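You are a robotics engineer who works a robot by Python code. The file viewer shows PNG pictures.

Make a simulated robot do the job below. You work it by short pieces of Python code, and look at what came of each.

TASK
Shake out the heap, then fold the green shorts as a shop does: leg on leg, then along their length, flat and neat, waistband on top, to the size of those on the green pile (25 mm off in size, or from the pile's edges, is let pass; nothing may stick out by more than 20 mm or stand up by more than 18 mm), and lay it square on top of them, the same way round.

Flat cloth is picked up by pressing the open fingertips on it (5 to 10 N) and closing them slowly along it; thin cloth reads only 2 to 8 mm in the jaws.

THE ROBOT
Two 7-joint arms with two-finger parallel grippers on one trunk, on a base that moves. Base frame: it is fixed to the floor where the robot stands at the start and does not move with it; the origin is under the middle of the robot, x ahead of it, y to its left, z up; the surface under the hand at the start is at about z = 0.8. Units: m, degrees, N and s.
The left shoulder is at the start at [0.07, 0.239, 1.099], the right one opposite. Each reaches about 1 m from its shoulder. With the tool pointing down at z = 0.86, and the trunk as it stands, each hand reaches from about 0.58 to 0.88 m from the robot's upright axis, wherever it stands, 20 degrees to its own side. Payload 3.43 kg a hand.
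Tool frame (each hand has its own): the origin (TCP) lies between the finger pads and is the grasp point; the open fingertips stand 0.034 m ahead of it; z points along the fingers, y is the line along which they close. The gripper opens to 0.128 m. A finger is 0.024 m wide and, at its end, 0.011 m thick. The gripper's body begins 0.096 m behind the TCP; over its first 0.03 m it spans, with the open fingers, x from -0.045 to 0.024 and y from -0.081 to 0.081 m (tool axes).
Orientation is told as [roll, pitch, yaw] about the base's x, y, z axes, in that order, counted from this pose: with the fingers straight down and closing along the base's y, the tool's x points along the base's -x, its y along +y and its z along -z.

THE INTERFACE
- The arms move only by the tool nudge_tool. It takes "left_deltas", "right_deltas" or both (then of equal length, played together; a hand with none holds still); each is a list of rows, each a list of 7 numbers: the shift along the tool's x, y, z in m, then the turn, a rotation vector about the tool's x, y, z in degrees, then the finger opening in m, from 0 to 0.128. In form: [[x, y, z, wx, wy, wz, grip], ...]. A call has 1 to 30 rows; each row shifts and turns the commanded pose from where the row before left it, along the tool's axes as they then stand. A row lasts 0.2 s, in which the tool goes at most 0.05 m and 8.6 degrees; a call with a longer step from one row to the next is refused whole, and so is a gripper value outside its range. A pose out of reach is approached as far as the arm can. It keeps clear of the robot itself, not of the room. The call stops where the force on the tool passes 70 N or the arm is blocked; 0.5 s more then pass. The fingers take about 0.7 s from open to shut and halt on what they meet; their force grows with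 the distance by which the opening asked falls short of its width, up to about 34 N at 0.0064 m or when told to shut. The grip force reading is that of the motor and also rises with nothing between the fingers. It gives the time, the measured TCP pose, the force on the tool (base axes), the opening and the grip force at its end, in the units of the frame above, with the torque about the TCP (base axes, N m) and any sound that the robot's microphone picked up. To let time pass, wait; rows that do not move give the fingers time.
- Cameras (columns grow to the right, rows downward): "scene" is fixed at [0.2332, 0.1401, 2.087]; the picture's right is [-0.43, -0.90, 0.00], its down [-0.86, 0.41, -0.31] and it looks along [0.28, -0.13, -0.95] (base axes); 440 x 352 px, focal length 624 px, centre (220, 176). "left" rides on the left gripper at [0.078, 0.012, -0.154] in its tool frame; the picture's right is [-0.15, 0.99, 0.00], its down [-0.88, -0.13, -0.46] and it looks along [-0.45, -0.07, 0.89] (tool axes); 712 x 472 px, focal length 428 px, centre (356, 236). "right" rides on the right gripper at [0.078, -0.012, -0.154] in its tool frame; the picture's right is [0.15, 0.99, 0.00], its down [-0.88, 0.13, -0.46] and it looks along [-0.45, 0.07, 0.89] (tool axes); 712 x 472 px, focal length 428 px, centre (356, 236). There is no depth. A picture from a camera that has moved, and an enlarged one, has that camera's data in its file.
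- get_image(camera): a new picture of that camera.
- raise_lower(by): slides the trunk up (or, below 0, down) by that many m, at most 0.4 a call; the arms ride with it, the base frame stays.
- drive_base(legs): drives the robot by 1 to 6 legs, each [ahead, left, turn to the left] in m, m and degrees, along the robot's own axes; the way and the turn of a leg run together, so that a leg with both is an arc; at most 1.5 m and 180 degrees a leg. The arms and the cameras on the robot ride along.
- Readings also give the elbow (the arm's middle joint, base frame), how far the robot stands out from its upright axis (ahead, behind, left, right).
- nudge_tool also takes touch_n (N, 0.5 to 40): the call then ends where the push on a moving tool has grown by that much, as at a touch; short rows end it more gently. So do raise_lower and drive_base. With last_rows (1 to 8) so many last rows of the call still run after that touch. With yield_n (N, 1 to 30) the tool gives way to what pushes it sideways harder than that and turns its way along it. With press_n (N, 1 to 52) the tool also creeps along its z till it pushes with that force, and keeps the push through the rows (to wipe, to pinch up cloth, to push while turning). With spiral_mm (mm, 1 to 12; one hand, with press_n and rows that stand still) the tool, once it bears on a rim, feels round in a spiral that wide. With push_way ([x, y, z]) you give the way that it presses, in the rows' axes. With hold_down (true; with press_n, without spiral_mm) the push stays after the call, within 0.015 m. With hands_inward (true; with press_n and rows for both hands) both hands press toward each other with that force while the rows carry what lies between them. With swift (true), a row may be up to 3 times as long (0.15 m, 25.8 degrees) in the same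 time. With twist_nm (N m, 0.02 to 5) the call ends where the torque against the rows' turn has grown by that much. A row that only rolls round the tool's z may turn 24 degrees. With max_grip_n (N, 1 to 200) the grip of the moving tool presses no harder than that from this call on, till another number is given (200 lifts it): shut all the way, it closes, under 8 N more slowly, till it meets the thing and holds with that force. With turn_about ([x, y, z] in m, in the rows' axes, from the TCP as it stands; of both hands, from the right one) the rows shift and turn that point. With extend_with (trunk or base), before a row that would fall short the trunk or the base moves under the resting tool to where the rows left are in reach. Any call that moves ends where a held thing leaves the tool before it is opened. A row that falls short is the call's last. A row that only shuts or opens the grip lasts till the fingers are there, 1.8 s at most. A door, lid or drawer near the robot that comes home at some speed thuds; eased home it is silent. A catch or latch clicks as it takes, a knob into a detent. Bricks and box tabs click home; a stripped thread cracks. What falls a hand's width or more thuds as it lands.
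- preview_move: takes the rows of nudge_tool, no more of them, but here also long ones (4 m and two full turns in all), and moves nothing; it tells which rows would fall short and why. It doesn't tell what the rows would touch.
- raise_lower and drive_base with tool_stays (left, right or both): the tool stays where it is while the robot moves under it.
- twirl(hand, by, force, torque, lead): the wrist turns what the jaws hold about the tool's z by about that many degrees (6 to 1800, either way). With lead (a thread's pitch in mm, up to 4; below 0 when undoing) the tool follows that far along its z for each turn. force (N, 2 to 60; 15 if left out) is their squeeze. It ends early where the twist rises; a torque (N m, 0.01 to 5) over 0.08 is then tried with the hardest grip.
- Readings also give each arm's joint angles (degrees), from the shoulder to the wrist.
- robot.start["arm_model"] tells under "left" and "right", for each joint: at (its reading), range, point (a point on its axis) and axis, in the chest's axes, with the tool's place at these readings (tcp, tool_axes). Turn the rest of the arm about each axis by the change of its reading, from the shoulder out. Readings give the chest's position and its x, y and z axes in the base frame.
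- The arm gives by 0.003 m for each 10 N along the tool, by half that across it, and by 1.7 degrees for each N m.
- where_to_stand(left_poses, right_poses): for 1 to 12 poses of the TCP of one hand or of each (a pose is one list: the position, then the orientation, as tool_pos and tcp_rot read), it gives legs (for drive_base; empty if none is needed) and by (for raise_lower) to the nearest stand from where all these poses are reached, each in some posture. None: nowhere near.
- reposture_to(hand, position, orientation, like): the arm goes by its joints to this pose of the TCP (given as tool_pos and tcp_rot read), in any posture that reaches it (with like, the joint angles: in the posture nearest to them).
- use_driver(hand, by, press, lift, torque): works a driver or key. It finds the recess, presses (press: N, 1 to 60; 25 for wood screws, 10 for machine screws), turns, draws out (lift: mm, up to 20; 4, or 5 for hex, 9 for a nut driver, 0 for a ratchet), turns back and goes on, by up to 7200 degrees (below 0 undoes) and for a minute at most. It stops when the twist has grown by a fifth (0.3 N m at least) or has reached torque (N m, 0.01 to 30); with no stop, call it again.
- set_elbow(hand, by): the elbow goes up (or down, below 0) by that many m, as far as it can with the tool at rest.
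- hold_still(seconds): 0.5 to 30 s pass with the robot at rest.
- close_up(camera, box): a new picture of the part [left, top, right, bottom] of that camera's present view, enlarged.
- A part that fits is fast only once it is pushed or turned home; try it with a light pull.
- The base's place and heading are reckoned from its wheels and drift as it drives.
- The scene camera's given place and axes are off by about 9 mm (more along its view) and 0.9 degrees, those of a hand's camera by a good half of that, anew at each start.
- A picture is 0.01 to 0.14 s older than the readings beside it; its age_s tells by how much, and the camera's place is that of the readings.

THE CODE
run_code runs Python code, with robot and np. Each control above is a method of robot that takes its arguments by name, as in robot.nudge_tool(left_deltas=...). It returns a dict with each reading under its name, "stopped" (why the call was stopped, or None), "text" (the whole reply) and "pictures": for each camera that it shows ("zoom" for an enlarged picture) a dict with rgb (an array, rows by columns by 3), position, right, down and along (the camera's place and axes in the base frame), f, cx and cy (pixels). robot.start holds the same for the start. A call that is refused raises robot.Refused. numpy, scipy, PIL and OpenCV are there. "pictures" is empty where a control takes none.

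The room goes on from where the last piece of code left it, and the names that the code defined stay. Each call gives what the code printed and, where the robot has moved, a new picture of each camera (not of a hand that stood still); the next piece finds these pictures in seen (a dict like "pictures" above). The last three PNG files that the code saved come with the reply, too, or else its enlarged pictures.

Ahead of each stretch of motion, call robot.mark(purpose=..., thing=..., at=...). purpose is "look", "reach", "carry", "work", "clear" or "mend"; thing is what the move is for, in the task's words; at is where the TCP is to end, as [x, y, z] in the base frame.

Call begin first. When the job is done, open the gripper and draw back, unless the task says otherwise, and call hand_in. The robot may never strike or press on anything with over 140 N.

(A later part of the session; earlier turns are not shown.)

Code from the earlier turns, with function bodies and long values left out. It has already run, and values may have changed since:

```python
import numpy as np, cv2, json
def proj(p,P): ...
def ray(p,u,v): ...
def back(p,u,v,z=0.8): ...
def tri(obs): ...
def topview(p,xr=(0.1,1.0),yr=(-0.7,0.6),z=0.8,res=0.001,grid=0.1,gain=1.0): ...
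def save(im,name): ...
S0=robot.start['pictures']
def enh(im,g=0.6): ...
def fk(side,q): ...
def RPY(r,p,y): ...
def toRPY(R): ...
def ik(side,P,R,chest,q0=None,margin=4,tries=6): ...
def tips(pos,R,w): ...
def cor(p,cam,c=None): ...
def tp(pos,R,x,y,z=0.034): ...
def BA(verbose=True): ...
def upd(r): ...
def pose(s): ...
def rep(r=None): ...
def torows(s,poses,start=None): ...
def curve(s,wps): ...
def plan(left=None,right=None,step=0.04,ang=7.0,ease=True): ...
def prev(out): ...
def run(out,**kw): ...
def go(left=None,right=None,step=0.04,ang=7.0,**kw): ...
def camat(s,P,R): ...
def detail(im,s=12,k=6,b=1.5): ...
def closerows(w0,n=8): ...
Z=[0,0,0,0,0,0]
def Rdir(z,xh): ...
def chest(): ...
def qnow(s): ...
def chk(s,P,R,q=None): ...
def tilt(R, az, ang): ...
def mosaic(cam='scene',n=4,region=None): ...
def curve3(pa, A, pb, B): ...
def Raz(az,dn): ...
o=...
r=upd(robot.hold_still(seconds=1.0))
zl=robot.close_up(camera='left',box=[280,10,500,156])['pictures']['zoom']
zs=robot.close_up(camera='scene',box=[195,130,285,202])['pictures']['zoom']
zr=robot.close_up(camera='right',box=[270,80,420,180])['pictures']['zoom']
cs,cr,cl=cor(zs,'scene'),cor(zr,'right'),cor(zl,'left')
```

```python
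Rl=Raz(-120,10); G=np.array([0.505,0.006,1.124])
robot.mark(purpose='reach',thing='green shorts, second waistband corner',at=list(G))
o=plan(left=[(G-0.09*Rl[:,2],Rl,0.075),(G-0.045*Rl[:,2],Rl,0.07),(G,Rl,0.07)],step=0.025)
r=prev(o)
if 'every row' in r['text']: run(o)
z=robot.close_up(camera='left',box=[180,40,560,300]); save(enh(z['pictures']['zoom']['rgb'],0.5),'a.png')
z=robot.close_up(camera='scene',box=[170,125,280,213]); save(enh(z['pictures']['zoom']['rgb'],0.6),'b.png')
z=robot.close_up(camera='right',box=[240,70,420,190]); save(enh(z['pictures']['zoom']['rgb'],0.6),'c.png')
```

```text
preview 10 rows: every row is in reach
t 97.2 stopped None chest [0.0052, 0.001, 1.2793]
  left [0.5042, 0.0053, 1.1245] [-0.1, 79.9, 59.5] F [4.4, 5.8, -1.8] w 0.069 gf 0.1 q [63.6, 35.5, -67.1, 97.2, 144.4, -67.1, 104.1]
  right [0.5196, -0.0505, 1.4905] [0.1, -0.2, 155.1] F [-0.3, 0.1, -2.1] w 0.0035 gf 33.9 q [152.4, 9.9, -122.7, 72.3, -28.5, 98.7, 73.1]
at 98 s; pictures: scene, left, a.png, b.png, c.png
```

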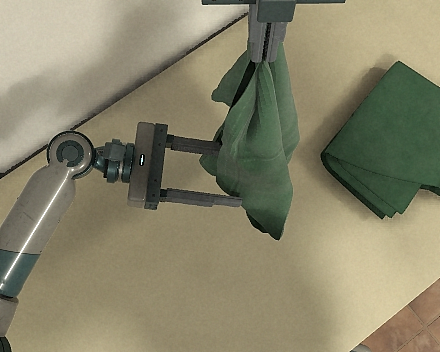

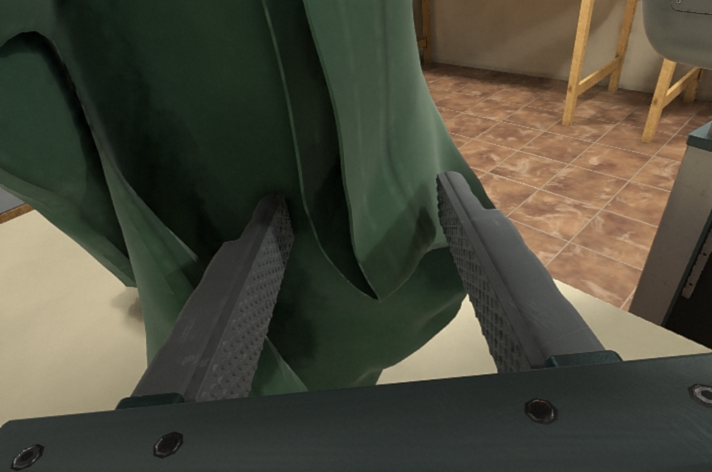

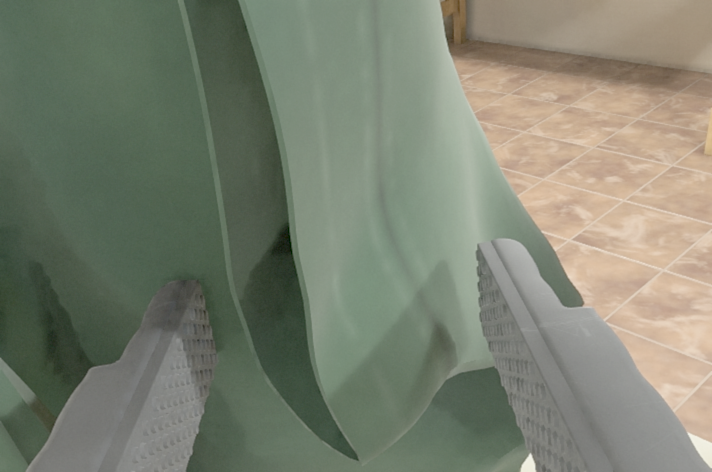

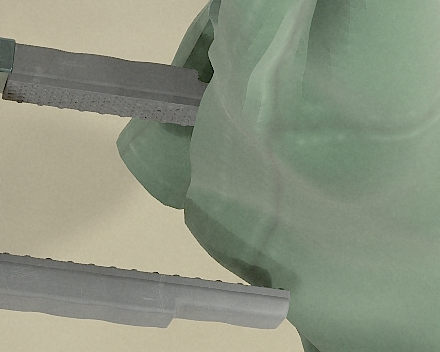

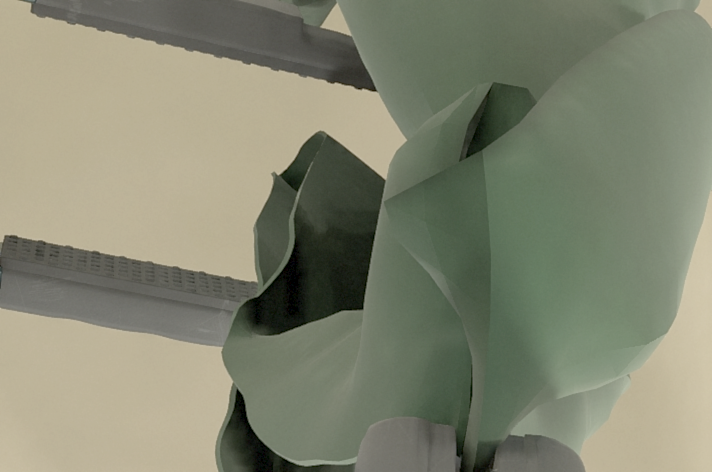

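```python
r=run({'left':[Z+[0.03],Z+[0.0],Z+[0.0],Z+[0.0]]})
if r['left_gripper_force']>25 and r['left_grip_width']>0.0005:
    robot.mark(purpose='work',thing='green shorts, spread the waistband',at=[0.485,0.20,1.38])
    o=plan(right=[([0.53,-0.08,1.46],RPY(0,0,145),0),([0.545,-0.10,1.41],RPY(0,0,135),0),([0.55,-0.105,1.38],RPY(0,0,125),0)],
       left=[([0.50,0.09,1.20],Raz(-105,35),0),([0.49,0.17,1.30],Raz(-90,60),0),([0.485,0.20,1.38],Raz(-80,75),0)],step=0.03)
    r=prev(o)
    if 'every row' in r['text']: run(o)
```

```text
t 101.2 stopped None chest [0.0053, 0.0009, 1.2793]
  left [0.5044, 0.0059, 1.1237] [0.3, 80.1, 59.9] F [4.5, 6.5, -1.9] w 0.0032 gf 33.7 q [63.4, 35.5, -67.0, 97.1, 144.5, -67.2, 103.9]
  right [0.5197, -0.0507, 1.4904] [0.1, -0.2, 155.1] F [-0.6, 0.2, -2.0] w 0.0035 gf 34.0 q [152.4, 9.9, -122.7, 72.3, -28.5, 98.7, 73.1]
preview 12 rows: every row is in reach
t 104.3 stopped None chest [0.0047, 0.0008, 1.2803]
  left [0.4836, 0.199, 1.381] [-0.2, 14.9, 100.0] F [0.5, 1.1, -2.3] w 0.0032 gf 34.2 q [126.4, 46.9, -85.1, 106.3, 127.5, -96.8, 168.0]
  right [0.5503, -0.1049, 1.3805] [-0.1, 0.0, 124.8] F [-0.6, 0.5, -1.0] w 0.0035 gf 33.8 q [146.1, 19.3, -123.8, 88.4, -38.3, 86.3, 106.1]
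at 104 s; pictures: scene, right, left
```

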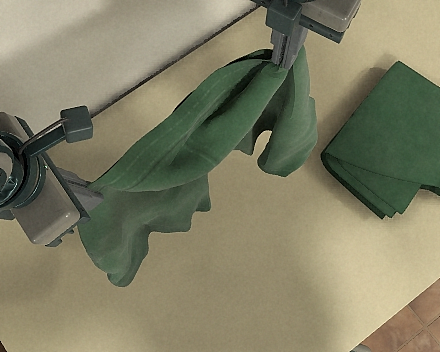

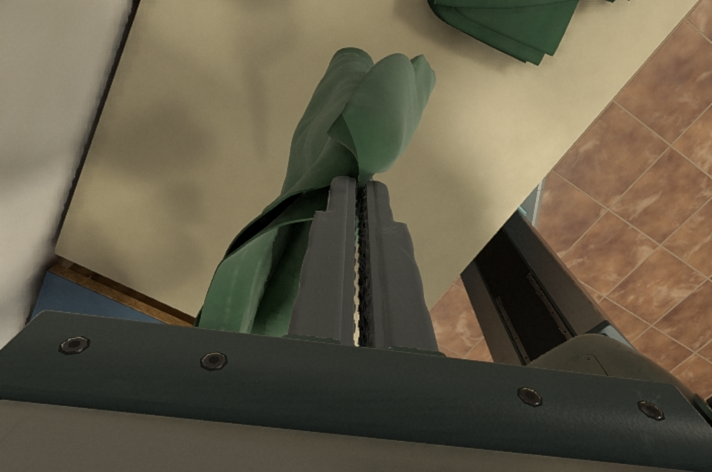

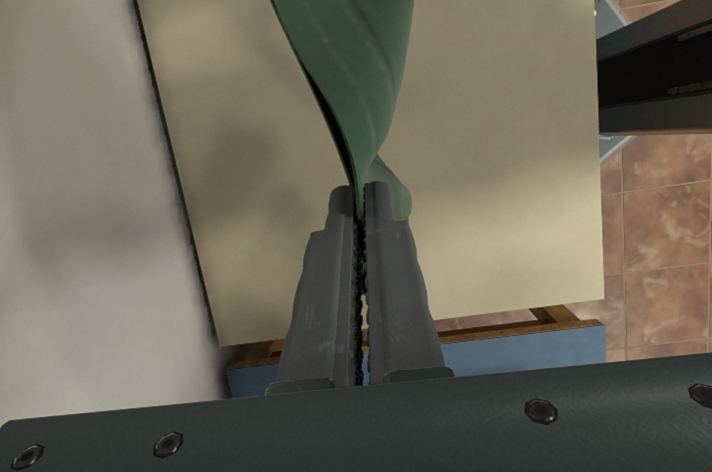

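```python
ms11=mosaic('scene',4,region=[0,0,330,300])
save(detail(ms11['rgb'][:1200,200:1350],k=2),'a.png')
mr11=mosaic('right',3,region=[100,0,470,310]); save(detail(mr11['rgb'][:1000,500:1400],k=2),'b.png')
```

```text
at 107 s; pictures: a.png, b.png
```

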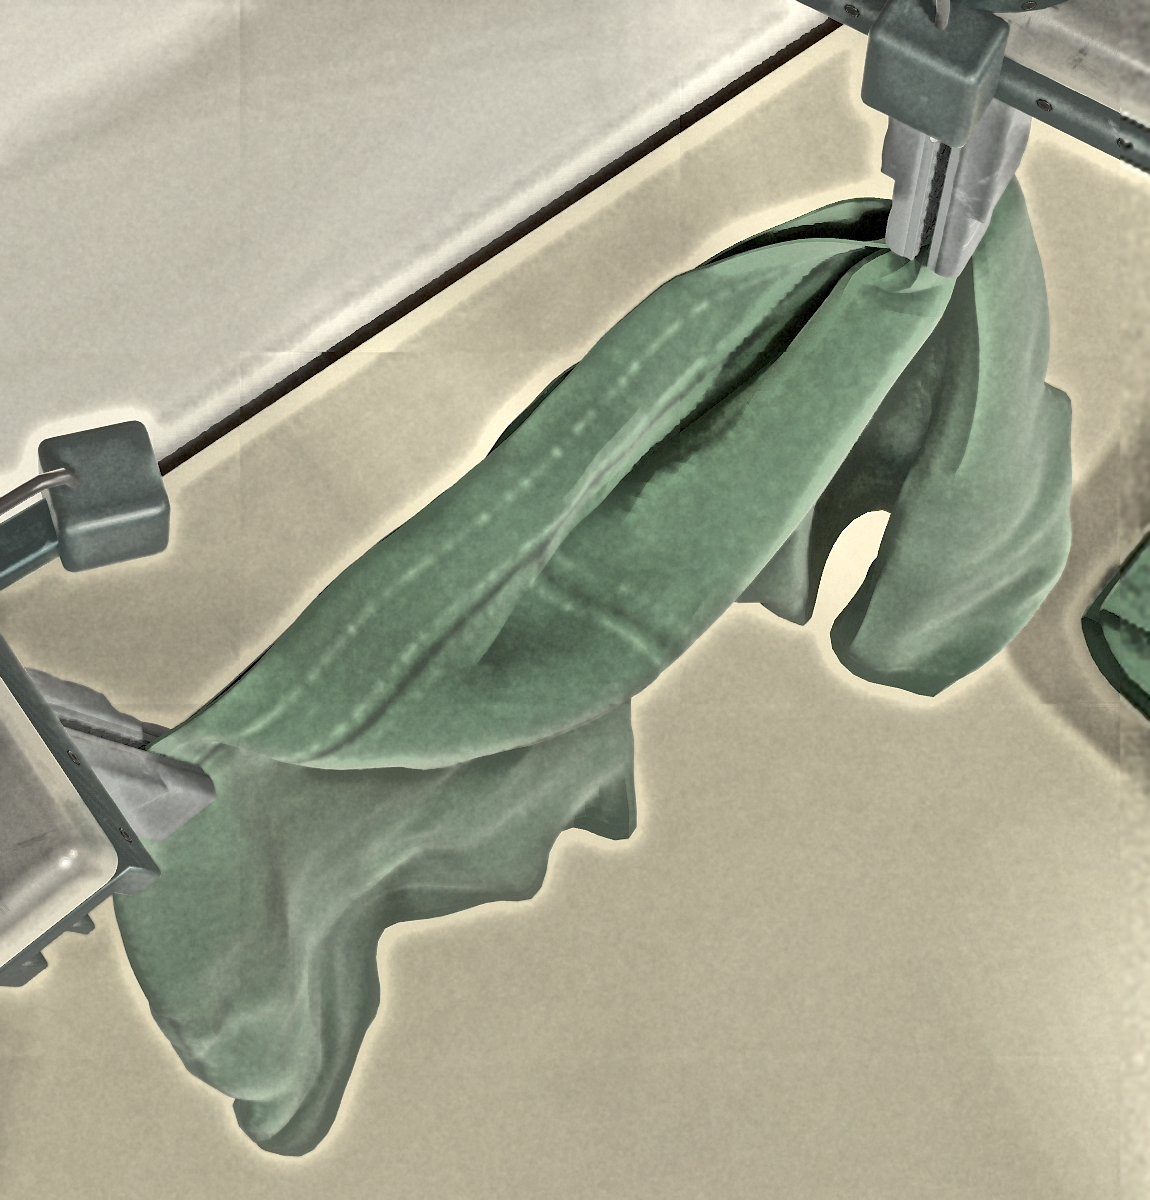

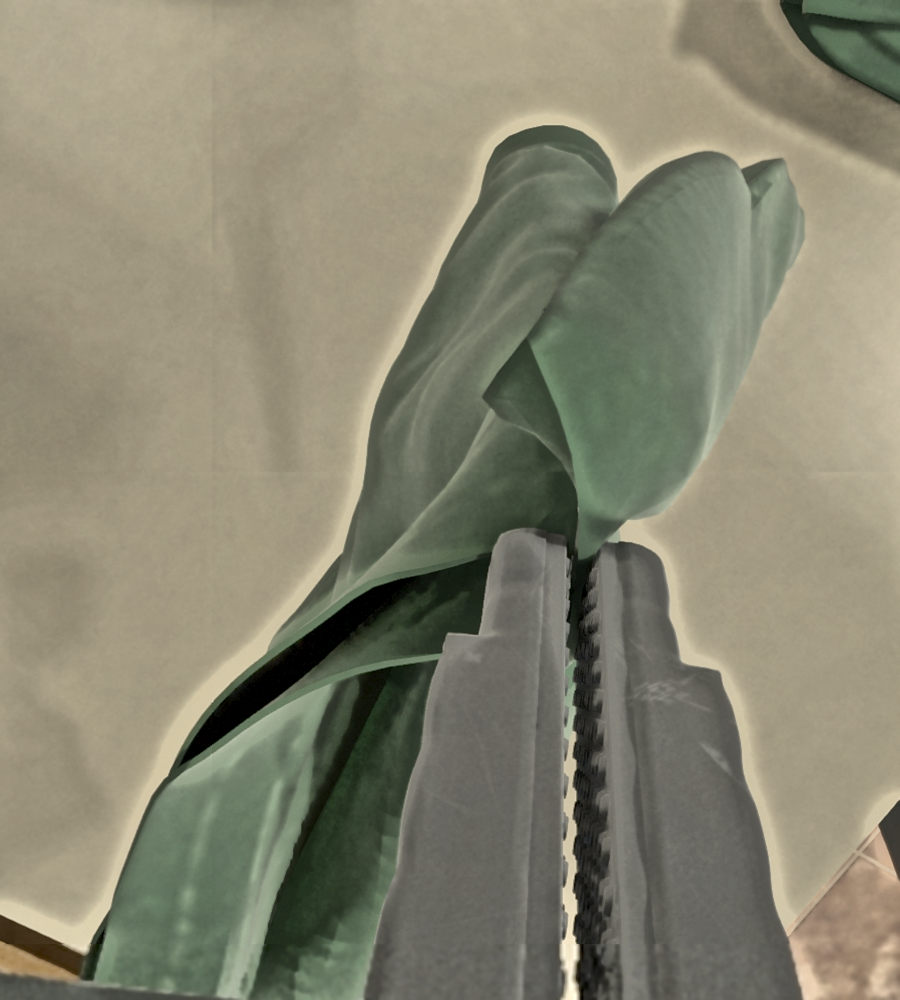

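```python
def Rdn(az,dn):
    a=np.radians(az);d=np.radians(dn); return Rdir([np.cos(a)*np.cos(d),np.sin(a)*np.cos(d),-np.sin(d)],[0,0,-1])
o=plan(left=[([0.49,0.17,1.44],Raz(-88,65),0),([0.50,0.12,1.49],Raz(-95,52),0)],
       right=[([0.54,-0.09,1.30],Rdn(110,55),0),([0.52,-0.03,1.215],Rdn(100,20),0)],step=0.03)
prev(o)
chk('left',[0.50,0.12,1.49],Raz(-95,52)); chk('right',[0.52,-0.03,1.215],Rdn(100,20)); chk('right',[0.53,-0.15,1.13],Rdn(100,12));
```

```text
preview 11 rows: every row is in reach
left [0.5, 0.12, 1.49] err 0.00 [122.  40. -74.  89. 138. -91. 153.] elbow [0.36 0.49 1.47] wrist [0.51 0.26 1.68]
right [0.52, -0.03, 1.215] err 0.00 [ 109.   46. -114.  112.   -6.   36.   93.] elbow [ 0.38 -0.52  1.37] wrist [ 0.56 -0.25  1.3 ]
right [0.53, -0.15, 1.13] err 0.00 [  98.   57. -118.  104.    1.   52.   72.] elbow [ 0.33 -0.58  1.3 ] wrist [ 0.57 -0.38  1.18]
at 107 s; pictures: scene
```

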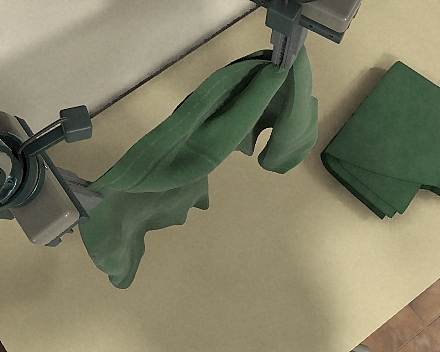

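```python
robot.mark(purpose='mend',thing='green shorts, free the pleat at the waistband corner',at=[0.53,-0.13,1.13])
r=run(o)
if not r['stopped']:
    run({'right':[Z+[0.07]]})
    o=plan(right=[([0.527,-0.09,1.20],Rdn(100,18),0.09),([0.53,-0.13,1.13],Rdn(100,12),0.10)],step=0.035)
    r=prev(o)
    if 'every row' in r['text']: run(o)
    r=upd(robot.hold_still(seconds=1.5))
```

```text
t 109.9 stopped None chest [0.005, -0.0002, 1.2796]
  left [0.5001, 0.1186, 1.4891] [0.0, 37.9, 85.0] F [1.9, 4.6, -5.3] w 0.0032 gf 34.3 q [125.5, 40.5, -78.9, 90.0, 141.0, -88.7, 151.8]
  right [0.5194, -0.0319, 1.2154] [0.0, -70.2, 99.9] F [3.5, 0.8, 0.6] w 0.0035 gf 34.1 q [106.5, 47.0, -109.7, 113.0, -11.0, 36.1, 98.2]
t 111.5 stopped None chest [0.0053, 0.0, 1.2796]
  left [0.5005, 0.1189, 1.4895] [0.0, 38.0, 85.0] F [1.7, 4.7, -4.8] w 0.0032 gf 33.9 q [125.5, 40.5, -78.9, 90.0, 141.0, -88.7, 151.8]
  right [0.521, -0.0299, 1.2141] [-0.2, -70.1, 100.1] F [3.3, 0.5, -2.0] w 0.0703 gf 0.1 q [106.3, 46.7, -109.6, 112.8, -11.1, 36.0, 98.2]
preview 5 rows: every row is in reach
t 113.1 stopped None chest [0.005, -0.0004, 1.28]
  left [0.5001, 0.1183, 1.4896] [0.0, 38.0, 85.0] F [1.8, 4.6, -4.5] w 0.0032 gf 34.0 q [125.4, 40.5, -78.9, 90.0, 141.0, -88.7, 151.8]
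  right [0.529, -0.1306, 1.1305] [-1.4, -78.0, 101.5] F [3.1, 0.2, -0.4] w 0.0983 gf 0.0 q [90.7, 57.1, -106.6, 105.9, -6.9, 49.3, 79.4]
at 115 s; pictures: scene, right, left
```

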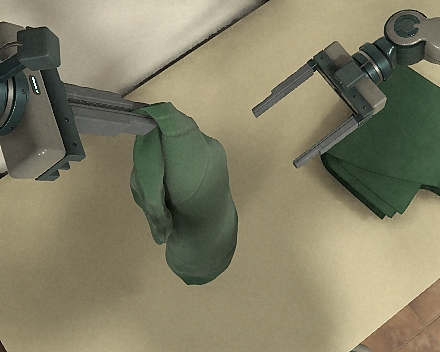

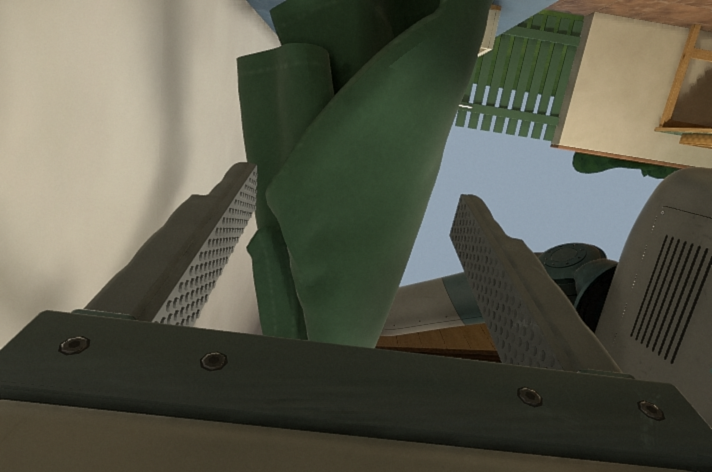

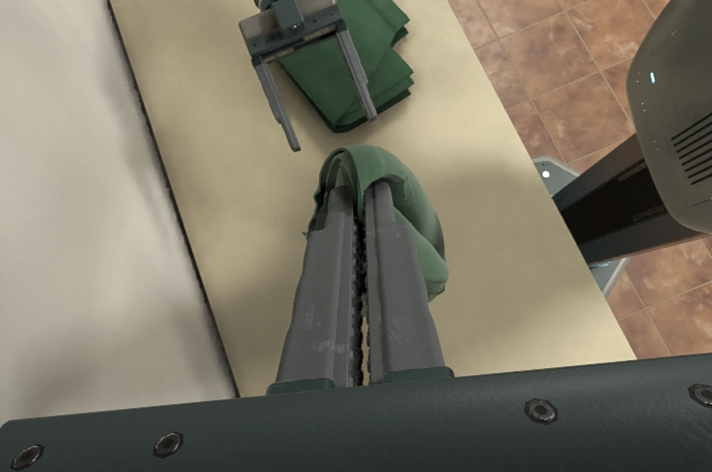

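```python
mr12=mosaic('right',4,region=[200,0,500,350]); ms12=mosaic('scene',6,region=[100,90,250,290]); ml12=mosaic('left',4,region=[290,130,450,310])
save(detail(mr12['rgb'][:1420,880:2000],k=3)[::-1,::-1],'a.png'); save(detail(ms12['rgb'][560:1760,700:1500],k=2),'b.png'); save(detail(ml12['rgb'][540:1250,1150:1850],k=2),'c.png')
```

```text
at 117 s; pictures: a.png, b.png, c.png
```

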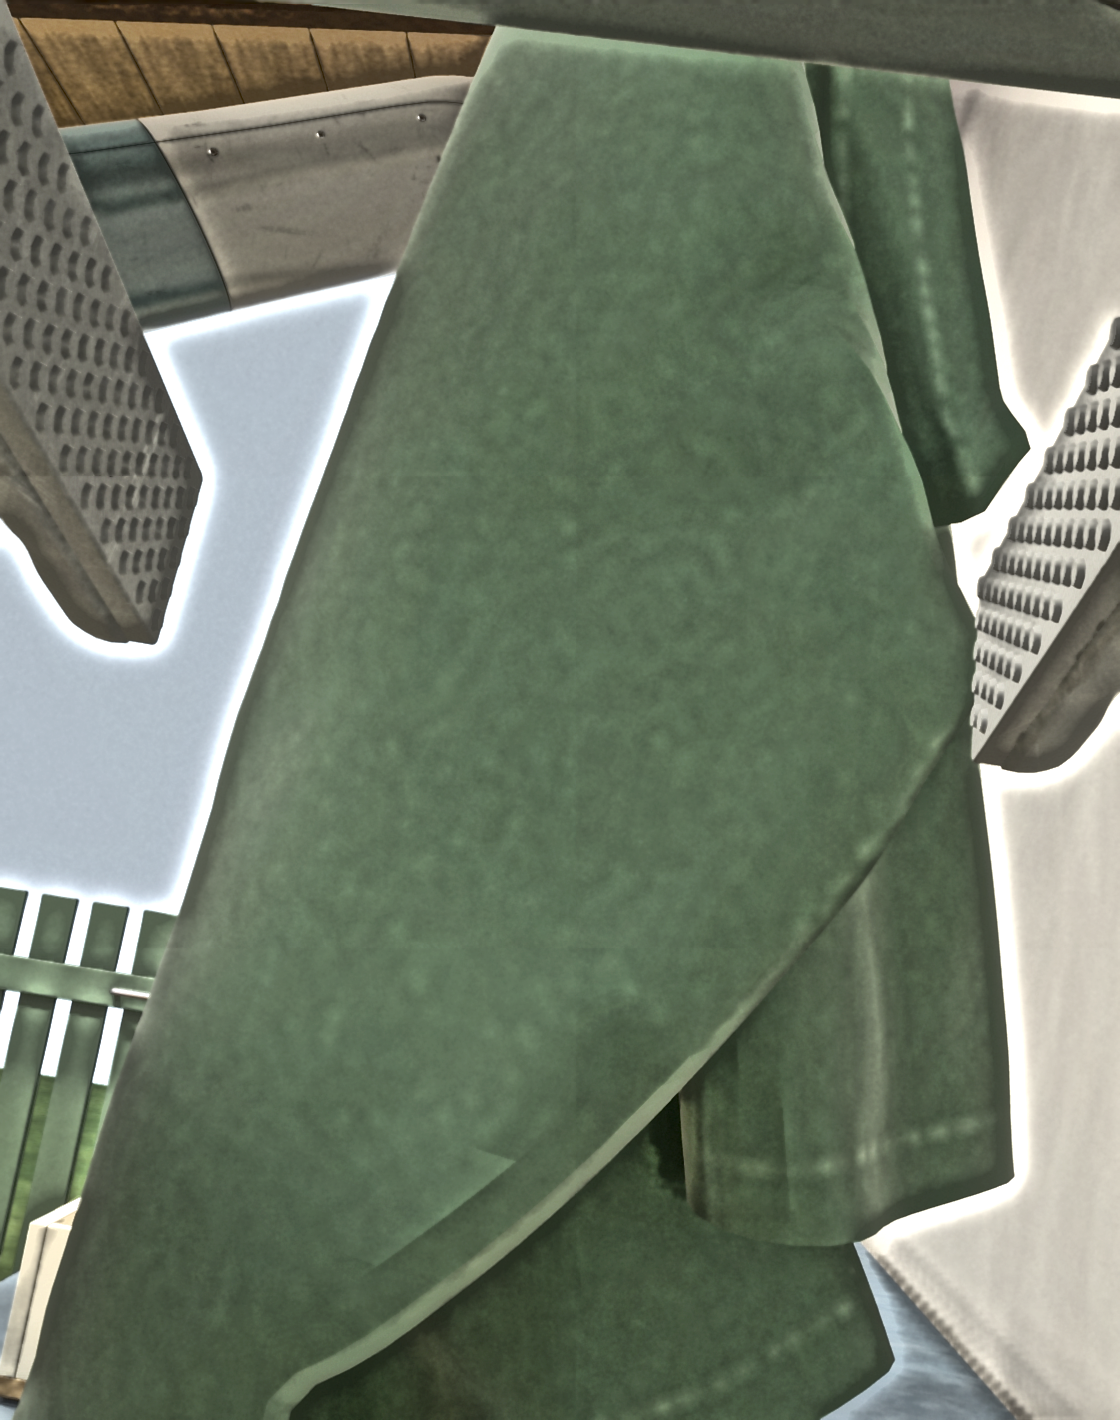

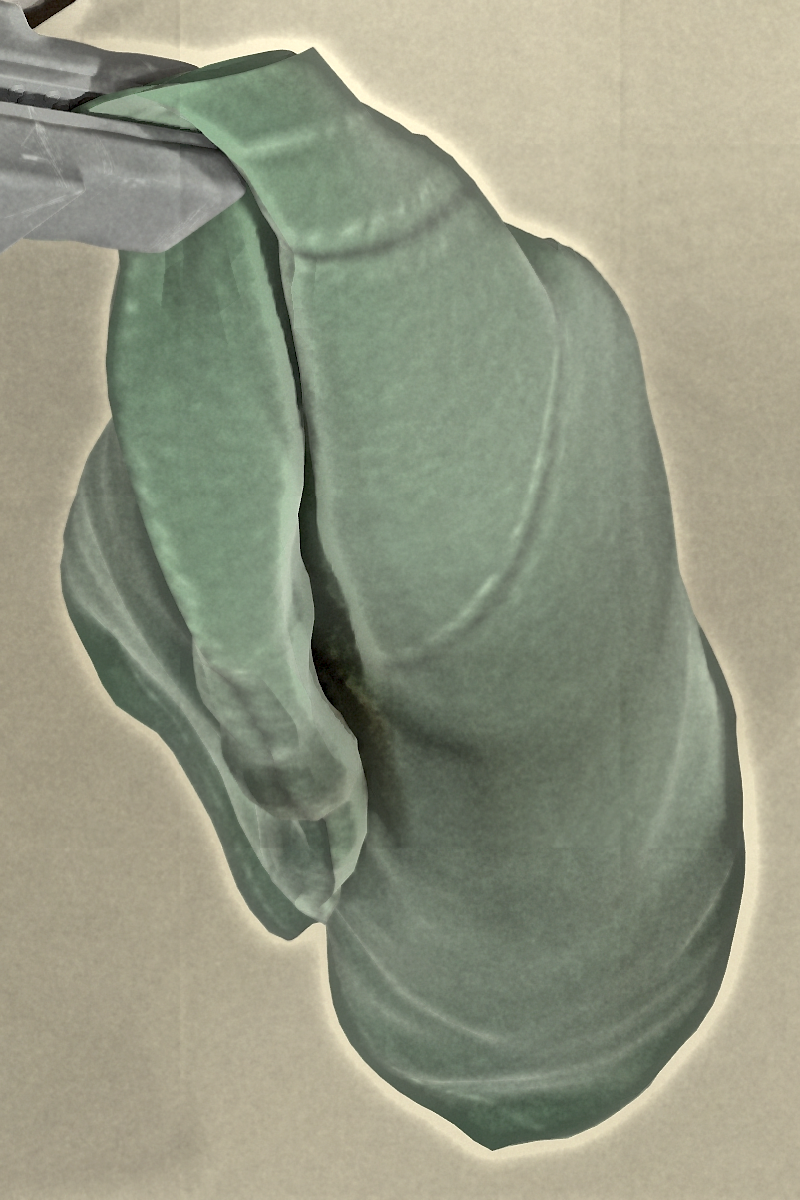

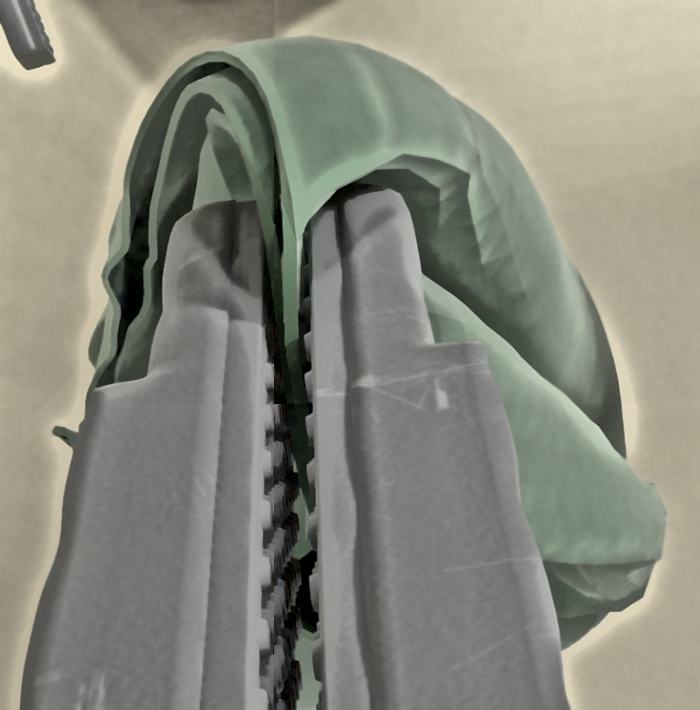

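```python
cs,cr,cl=cor(ms12,'scene'),cor(mr12,'right'),cor(ml12,'left')
print(tri([(cr,969,972),(cl,1205,970)]))
curve3(cr,[(996,1017),(1020,1150),(1045,1320)],cl,[(1205,970),(1225,980),(1245,930),(1262,860),(1255,810),(1280,720),(1300,650)]);
for yaw in(40,10,-25):
    for tl in(38,20,0):
        print(yaw,tl,end=' '); chk('left',[0.47,0.08,1.49],Raz(yaw-180,90-tl-0.01))
for az in(100,120,140): chk('right',[0.52,0.04,1.12],Rdn(az,10))
```

```text
(array([0.57898925, 0.05128114, 1.19698679]), [array([ 3.4, -0.4]), array([-2.5,  0.2])])
(996, 1017) [0.573 0.056 1.208] 0.2
(1020, 1150) [0.566 0.064 1.242] 0.0
(1045, 1320) [0.556 0.072 1.288] 0.2
40 38 left [0.47, 0.08, 1.49] err 0.00 [ 121.   26.  -79.   75.  154. -109.  115.] elbow [0.41 0.4  1.5 ] wrist [0.58 0.17 1.68]
40 20 left [0.47, 0.08, 1.49] err 0.00 [ 138.   23.  -99.   77.  152. -106.  104.] elbow [0.35 0.38 1.58] wrist [0.53 0.13 1.71]
40 0 left [0.47, 0.08, 1.49] err 0.00 [ 141.   21.  -95.   83.  137. -108.  108.] elbow [0.33 0.36 1.6 ] wrist [0.47 0.08 1.73]
10 38 left [0.47, 0.08, 1.49] err 5.05 [ 129.   22.  -95.   76.  160. -111.   82.] elbow [0.39 0.37 1.54] wrist [0.58 0.12 1.66]
10 20 left [0.47, 0.08, 1.49] err 0.12 [ 145.   16. -116.   72.  160. -111.   64.] elbow [0.32 0.33 1.62] wrist [0.55 0.09 1.71]
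10 0 left [0.47, 0.08, 1.49] err 0.00 [ 139.   21.  -92.   83.  135. -110.   80.] elbow [0.34 0.36 1.59] wrist [0.47 0.08 1.73]
-25 38 left [0.47, 0.08, 1.49] err 8.72 [ 149.    9. -128.   79.  160. -111.   23.] elbow [0.3  0.28 1.64] wrist [0.55 0.04 1.65]
-25 20 left [0.47, 0.08, 1.49] err 1.57 [ 152.    8. -128.   73.  160. -111.   21.] elbow [0.29 0.27 1.65] wrist [0.53 0.05 1.71]
-25 0 left [0.47, 0.08, 1.49] err 0.00 [ 137.   21.  -89.   83.  134. -111.   46.] elbow [0.35 0.36 1.58] wrist [0.47 0.08 1.73]
right [0.52, 0.04, 1.12] err 0.00 [ 80.  40. -95. 108. -16.  30.  90.] elbow [ 0.41 -0.49  1.22] wrist [ 0.56 -0.19  1.16]
right [0.52, 0.04, 1.12] err 0.00 [ 81.  32. -96.  92. -13.  58.  85.] elbow [ 0.45 -0.44  1.22] wrist [ 0.64 -0.16  1.16]
right [0.52, 0.04, 1.12] err 0.00 [ 83.  20. -97.  74. -13.  84.  80.] elbow [ 0.48 -0.36  1.23] wrist [ 0.7  -0.11  1.16]
at 117 s; pictures: none, as the robot has not moved
```

```python
robot.mark(purpose='mend',thing='green shorts, turn the free waistband corner to the right hand',at=[0.48,0.08,1.47])
o=plan(left=[([0.49,0.10,1.48],Raz(-140,72),0),([0.48,0.08,1.47],Raz(170,88),0)],
       right=[([0.545,-0.145,1.135],Rdn(106,11),0.10),([0.56,-0.16,1.14],Rdn(112,10),0.10)],ang=6)
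r=prev(o)
if 'every row' in r['text']:
    run(o); r=upd(robot.hold_still(seconds=2))
```

```text
preview 17 rows: every row is in reach
t 121.2 stopped None chest [0.0053, -0.0011, 1.28]
  left [0.4797, 0.0823, 1.4699] [0.0, 2.2, -9.8] F [0.3, -0.1, -2.0] w 0.0032 gf 34.2 q [136.5, 21.6, -90.6, 84.3, 134.9, -109.9, 60.8]
  right [0.5601, -0.1602, 1.1395] [1.1, -79.8, 110.6] F [2.9, 1.7, -0.8] w 0.0983 gf 0.0 q [90.0, 50.7, -105.1, 89.1, -5.8, 71.4, 77.4]
at 123 s; pictures: scene, right, left
```

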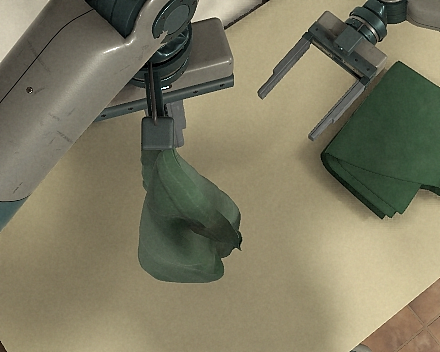

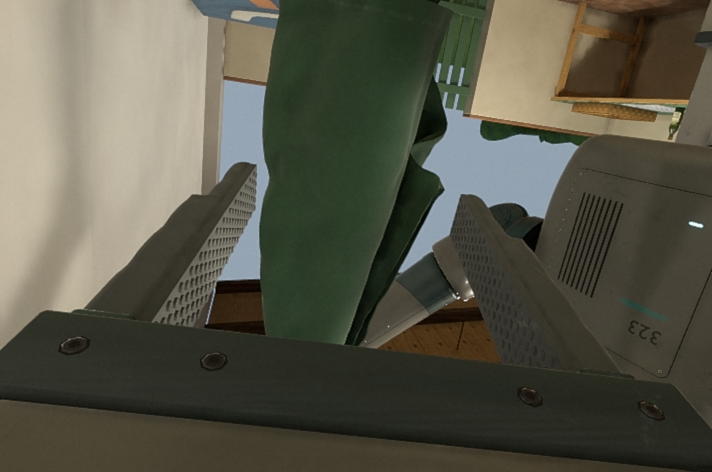

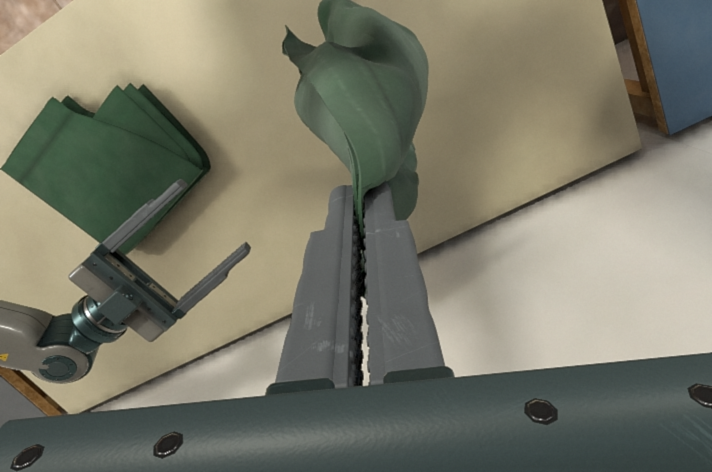

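```python
zr=robot.close_up(camera='right',box=[300,80,560,252])['pictures']['zoom']
zs=robot.close_up(camera='scene',box=[180,195,260,259])['pictures']['zoom']
zl=robot.close_up(camera='left',box=[250,10,400,110])['pictures']['zoom']
for z,n in((zr,'a'),(zs,'b'),(zl,'c')): save(detail(cv2.resize(z['rgb'],None,fx=2,fy=2,interpolation=cv2.INTER_CUBIC),s=20,k=2,b=2),n+'.png')
```

```text
at 126 s; pictures: a.png, b.png, c.png
```

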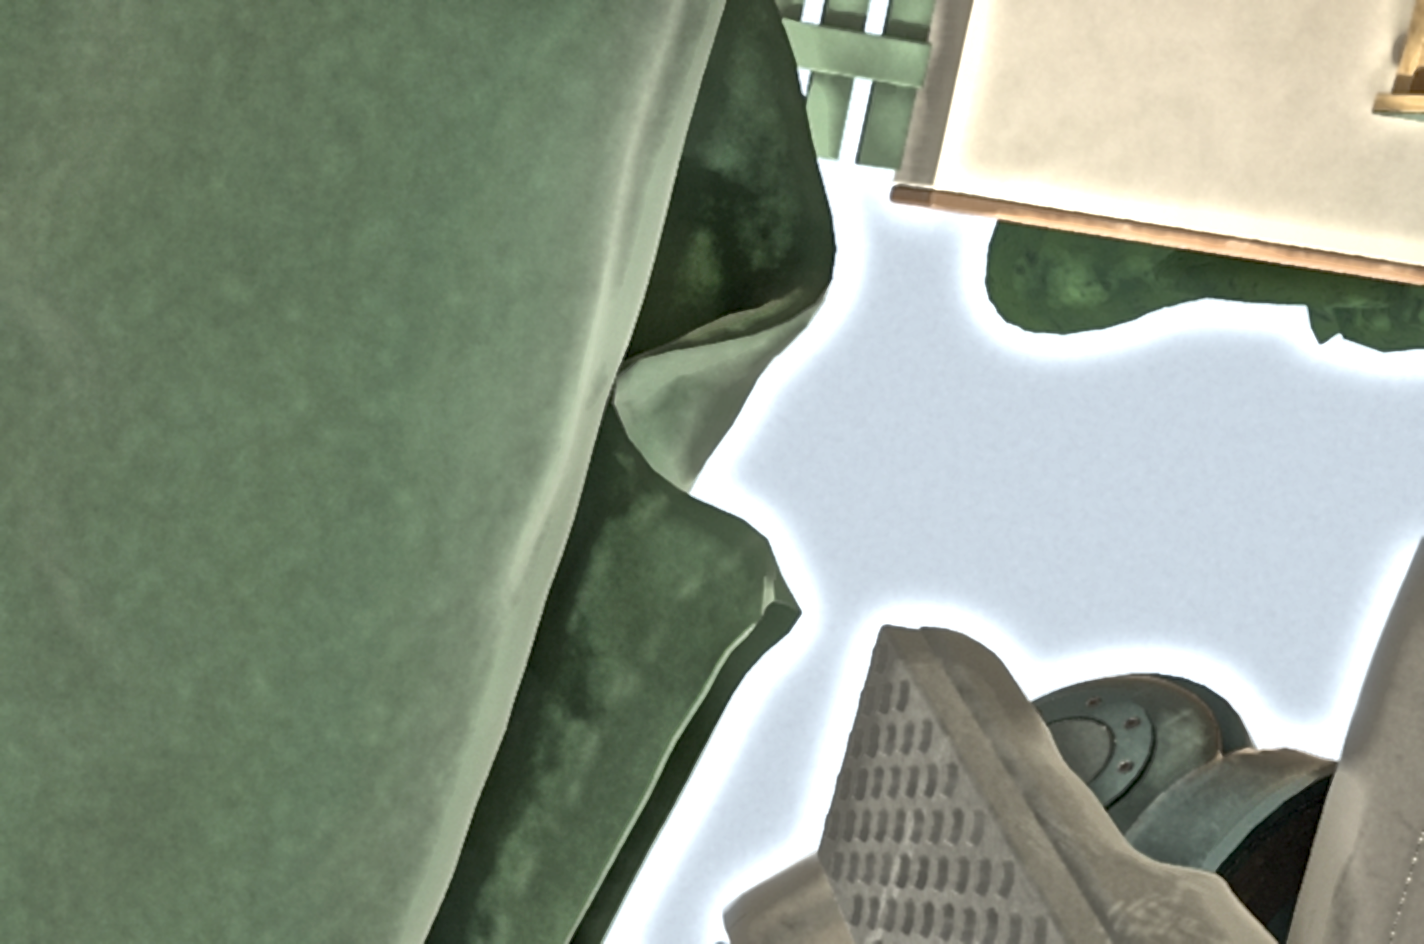

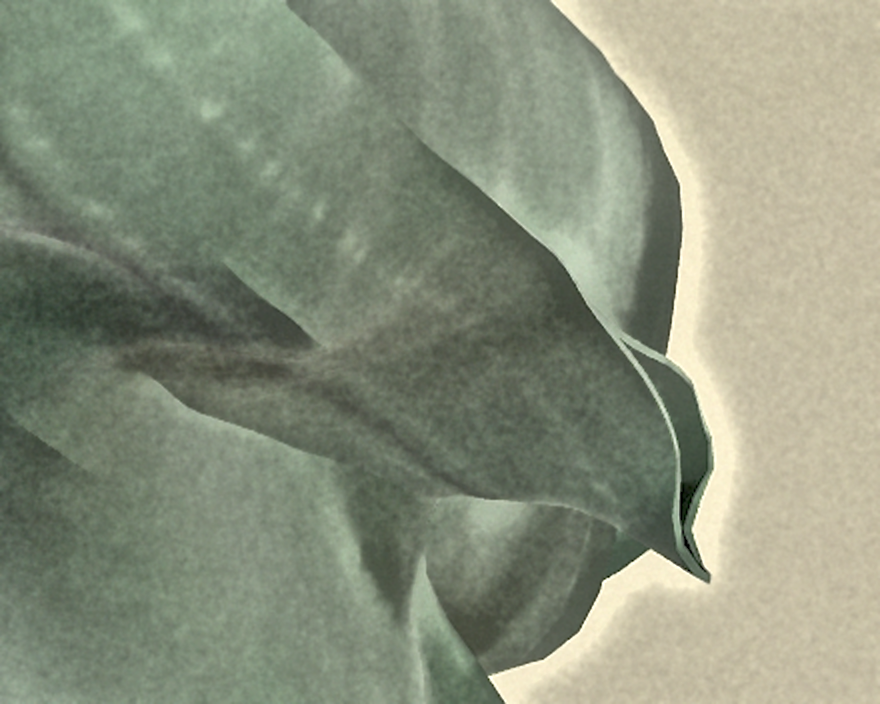

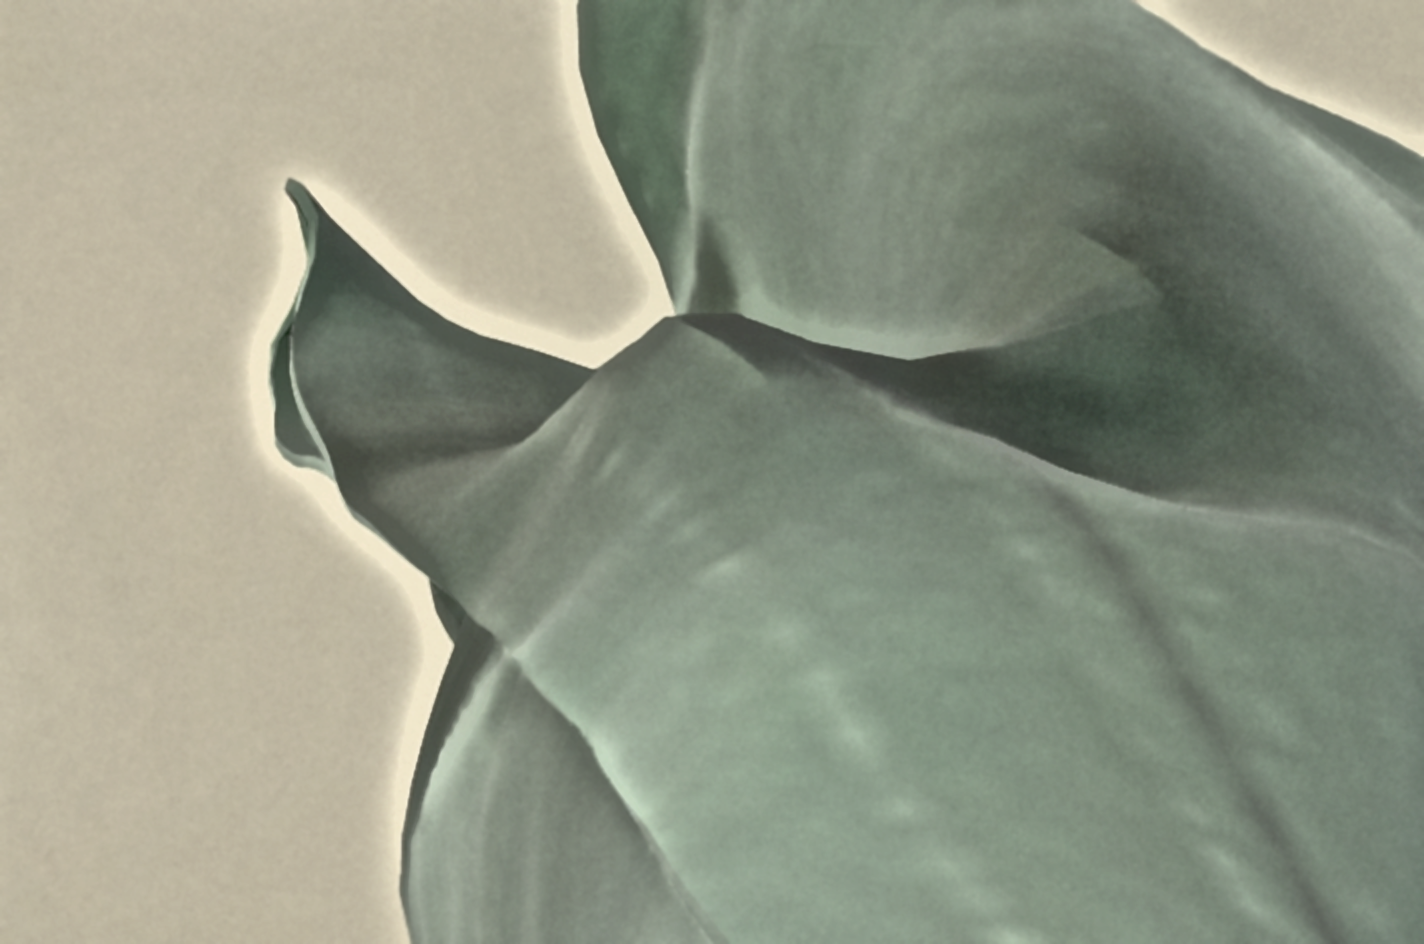

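```python
cs,cr,cl=cor(zs,'scene'),cor(zr,'right'),cor(zl,'left')
h=lambda L:[(a/2,b/2) for a,b in L]
print(tri([(cr,400,306),(cs,354.5,289),(cl,145,91.5)]))
print('near rim'); curve3(cr,h([(750,628),(700,700),(650,790),(590,910)]),cs,h([(700,560),(690,520),(712,465),(692,383),(622,335)]));
print('far rim'); curve3(cr,h([(780,637),(730,700),(680,800),(620,920)]),cs,h([(705,575),(680,540),(680,460),(660,400),(622,335),(560,260),(420,140)]));
print('side edge'); curve3(cr,h([(770,542),(735,515),(690,492),(640,450),(615,400)]),cs,h([(709,580),(650,548),(590,510),(520,500),(460,493),(400,480),(330,460)]));
print('leg fold'); print(tri([(cs,340,100),(cl,201,440)]))
```

```text
(array([0.37920725, 0.02988792, 1.15816335]), [array([2.1, 0.4]), array([-5.7,  1.9]), array([-4.5,  3.8])])
near rim
(375.0, 314.0) [0.397 0.02  1.159] 0.3
(350.0, 350.0) [0.403 0.022 1.173] 0.3
(325.0, 395.0) [0.406 0.027 1.192] 0.3
(295.0, 455.0) [0.406 0.033 1.217] 31.0
far rim
(390.0, 318.5) [0.383 0.03  1.163] 0.0
(365.0, 350.0) [0.394 0.026 1.174] 0.3
(340.0, 400.0) [0.399 0.028 1.193] 0.3
(310.0, 460.0) [0.404 0.032 1.218] 0.6
side edge
(385.0, 271.0) [0.388 0.032 1.146] 0.5
(367.5, 257.5) [0.394 0.035 1.142] 0.5
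(345.0, 246.0) [0.401 0.041 1.14 ] 0.5
(320.0, 225.0) [0.407 0.05  1.134] 0.2
(307.5, 200.0) [0.412 0.053 1.126] 0.3
leg fold
(array([ 0.4591391 , -0.01151946,  1.01035155]), [array([-1.1,  1.1]), array([-1.3,  1.1])])
at 126 s; pictures: none, as the robot has not moved
```

```python
robot.mark(purpose='reach',thing='green shorts, free waistband corner',at=[0.475,-0.11,1.19])
o=plan(left=[([0.51,0.10,1.47],Raz(212,88),0)],right=[([0.475,-0.11,1.19],Rdn(88,20),0.07)],ang=5)
r=prev(o)
if 'every row' in r['text']:
    run(o); r=upd(robot.hold_still(seconds=2))
    zr=robot.close_up(camera='right',box=[230,60,490,232])['pictures']['zoom']
    q=proj(cor(S0['scene'],'scene'),[0.47,0,1.158]); q=proj(S0['scene'],[0.48,0.0,1.158])
    zs=robot.close_up(camera='scene',box=[q[0]-50,q[1]-40,q[0]+40,q[1]+32])['pictures']['zoom']
    zl=robot.close_up(camera='left',box=[250,10,400,110])['pictures']['zoom']
    for z,n in((zr,'a'),(zs,'b'),(zl,'c')): save(detail(z['rgb'],k=2),n+'.png')
```

```text
preview 9 rows: every row is in reach
t 128.7 stopped None chest [0.0049, -0.0012, 1.2807]
  left [0.51, 0.1001, 1.4705] [-0.1, 1.9, 31.7] F [0.3, 0.0, -2.5] w 0.0032 gf 34.2 q [140.6, 22.1, -100.9, 80.8, 136.8, -105.8, 92.8]
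  right [0.4754, -0.1104, 1.1909] [0.3, -70.1, 87.9] F [3.6, -0.2, -1.6] w 0.0715 gf 0.0 q [110.6, 62.9, -117.2, 127.7, -18.0, 25.7, 102.7]
at 131 s; pictures: scene, right, left, a.png, b.png, c.png
```

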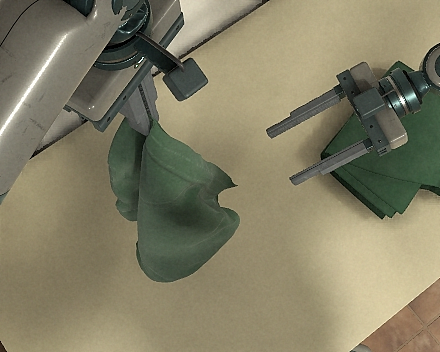

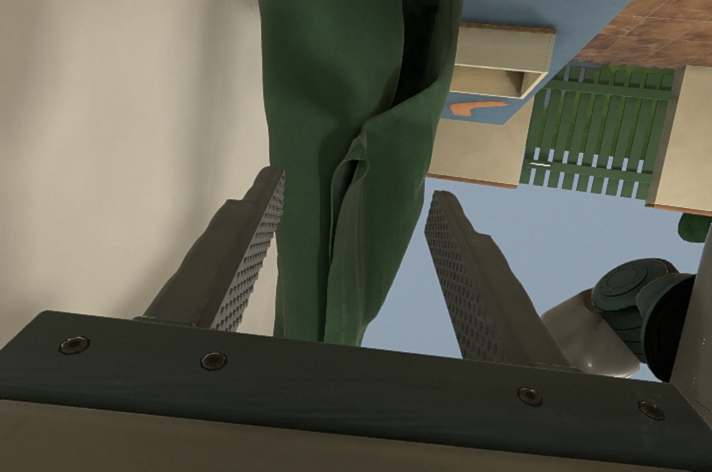

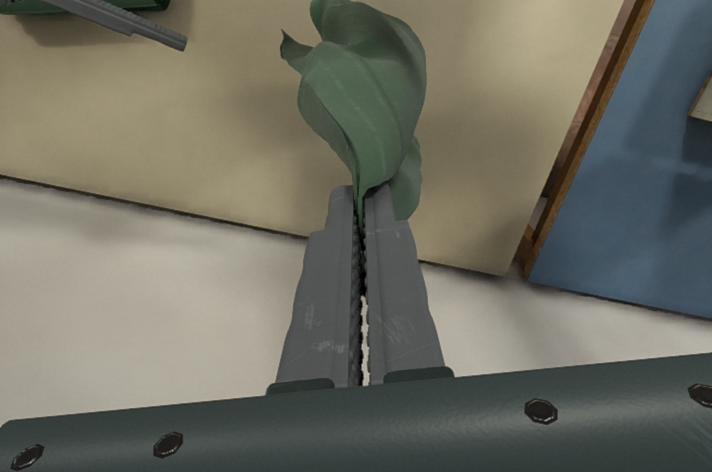

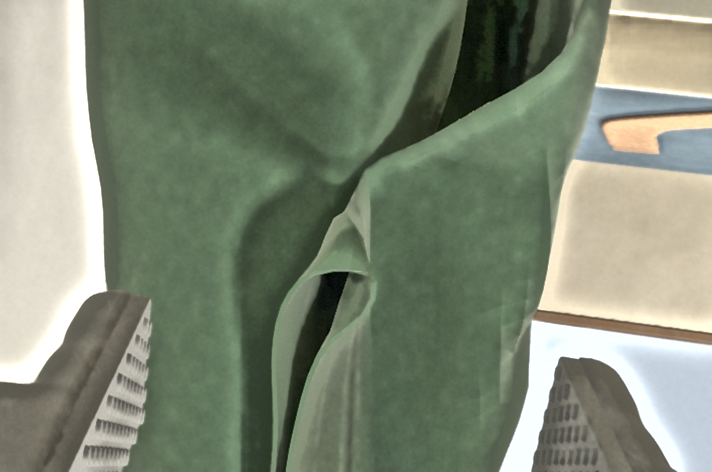

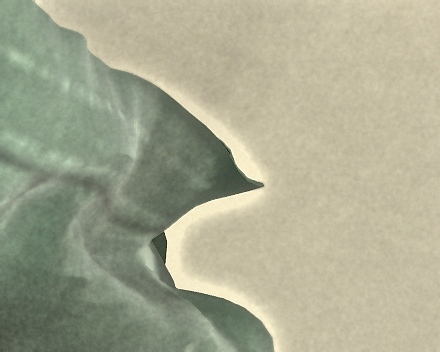

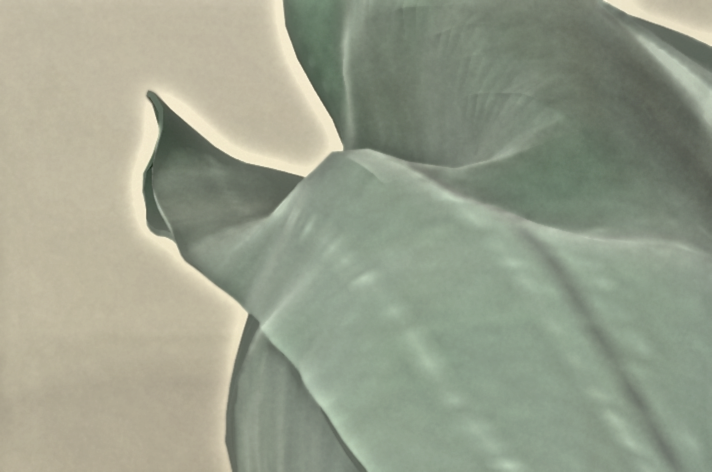

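```python
cs,cr,cl=cor(zs,'scene'),cor(zr,'right'),cor(zl,'left')
print(tri([(cr,370,277),(cs,264,185),(cl,150,92)]))
print('side edge'); curve3(cr,[(350,205),(368,168)],cs,[(264,185),(230,192),(195,204),(170,222),(152,235),(160,260),(177,288)]);
print('rims'); curve3(cr,[(335,328),(310,385),(293,450)],cs,[(264,185),(245,176),(228,147),(190,113),(150,80),(110,66)]);
curve3(cr,[(310,275),(280,310),(273,400)],cl,[(150,92),(155,130),(143,180),(146,220),(165,237)]);
```

```text
(array([ 0.47084767, -0.00396132,  1.15654598]), [array([9.2, 0.6]), array([-4.3,  1.2]), array([-9.2,  6.7])])
side edge
(350, 205) [0.48  0.015 1.139] 3.7
(368, 168) [ 0.477 -0.008  1.132] 0.1
rims
(335, 328) [4.80e-01 1.00e-03 1.17e+00] 0.5
(310, 385) [0.484 0.005 1.185] 1.2
(293, 450) [0.486 0.011 1.202] 0.9
(310, 275) [0.487 0.003 1.158] 0.0
(280, 310) [0.493 0.011 1.167] 5.4
(273, 400) [0.492 0.014 1.19 ] 13.0
at 131 s; pictures: none, as the robot has not moved
```

```python
Rr=Rdn(90,24); G=np.array([0.483,0.003,1.167])
robot.mark(purpose='reach',thing='green shorts, free waistband corner',at=list(G))
o=plan(right=[(G-0.06*Rr[:,2],Rr,0.045),(G,Rr,0.045)],step=0.022)
r=prev(o)
if 'every row' in r['text']: run(o)
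z=robot.close_up(camera='right',box=[220,100,520,300]); save(enh(z['pictures']['zoom']['rgb'],0.5),'a.png')
z=robot.close_up(camera='scene',box=[190,145,280,217]); save(enh(z['pictures']['zoom']['rgb'],0.6),'b.png')
z=robot.close_up(camera='left',box=[230,0,380,100]); save(enh(z['pictures']['zoom']['rgb'],0.6),'c.png')
```

```text
preview 6 rows: every row is in reach
t 132.7 stopped None chest [0.005, -0.0007, 1.2808]
  left [0.5092, 0.1007, 1.4707] [-0.1, 1.9, 31.6] F [0.5, -0.1, -2.3] w 0.0032 gf 33.6 q [140.6, 22.2, -100.9, 80.9, 136.9, -105.8, 92.9]
  right [0.4828, 0.004, 1.1672] [0.0, -66.1, 90.0] F [2.6, -0.1, -0.7] w 0.0455 gf 0.1 q [110.1, 43.8, -118.9, 126.8, -18.6, 11.0, 107.3]
at 133 s; pictures: scene, right, a.png, b.png, c.png
```

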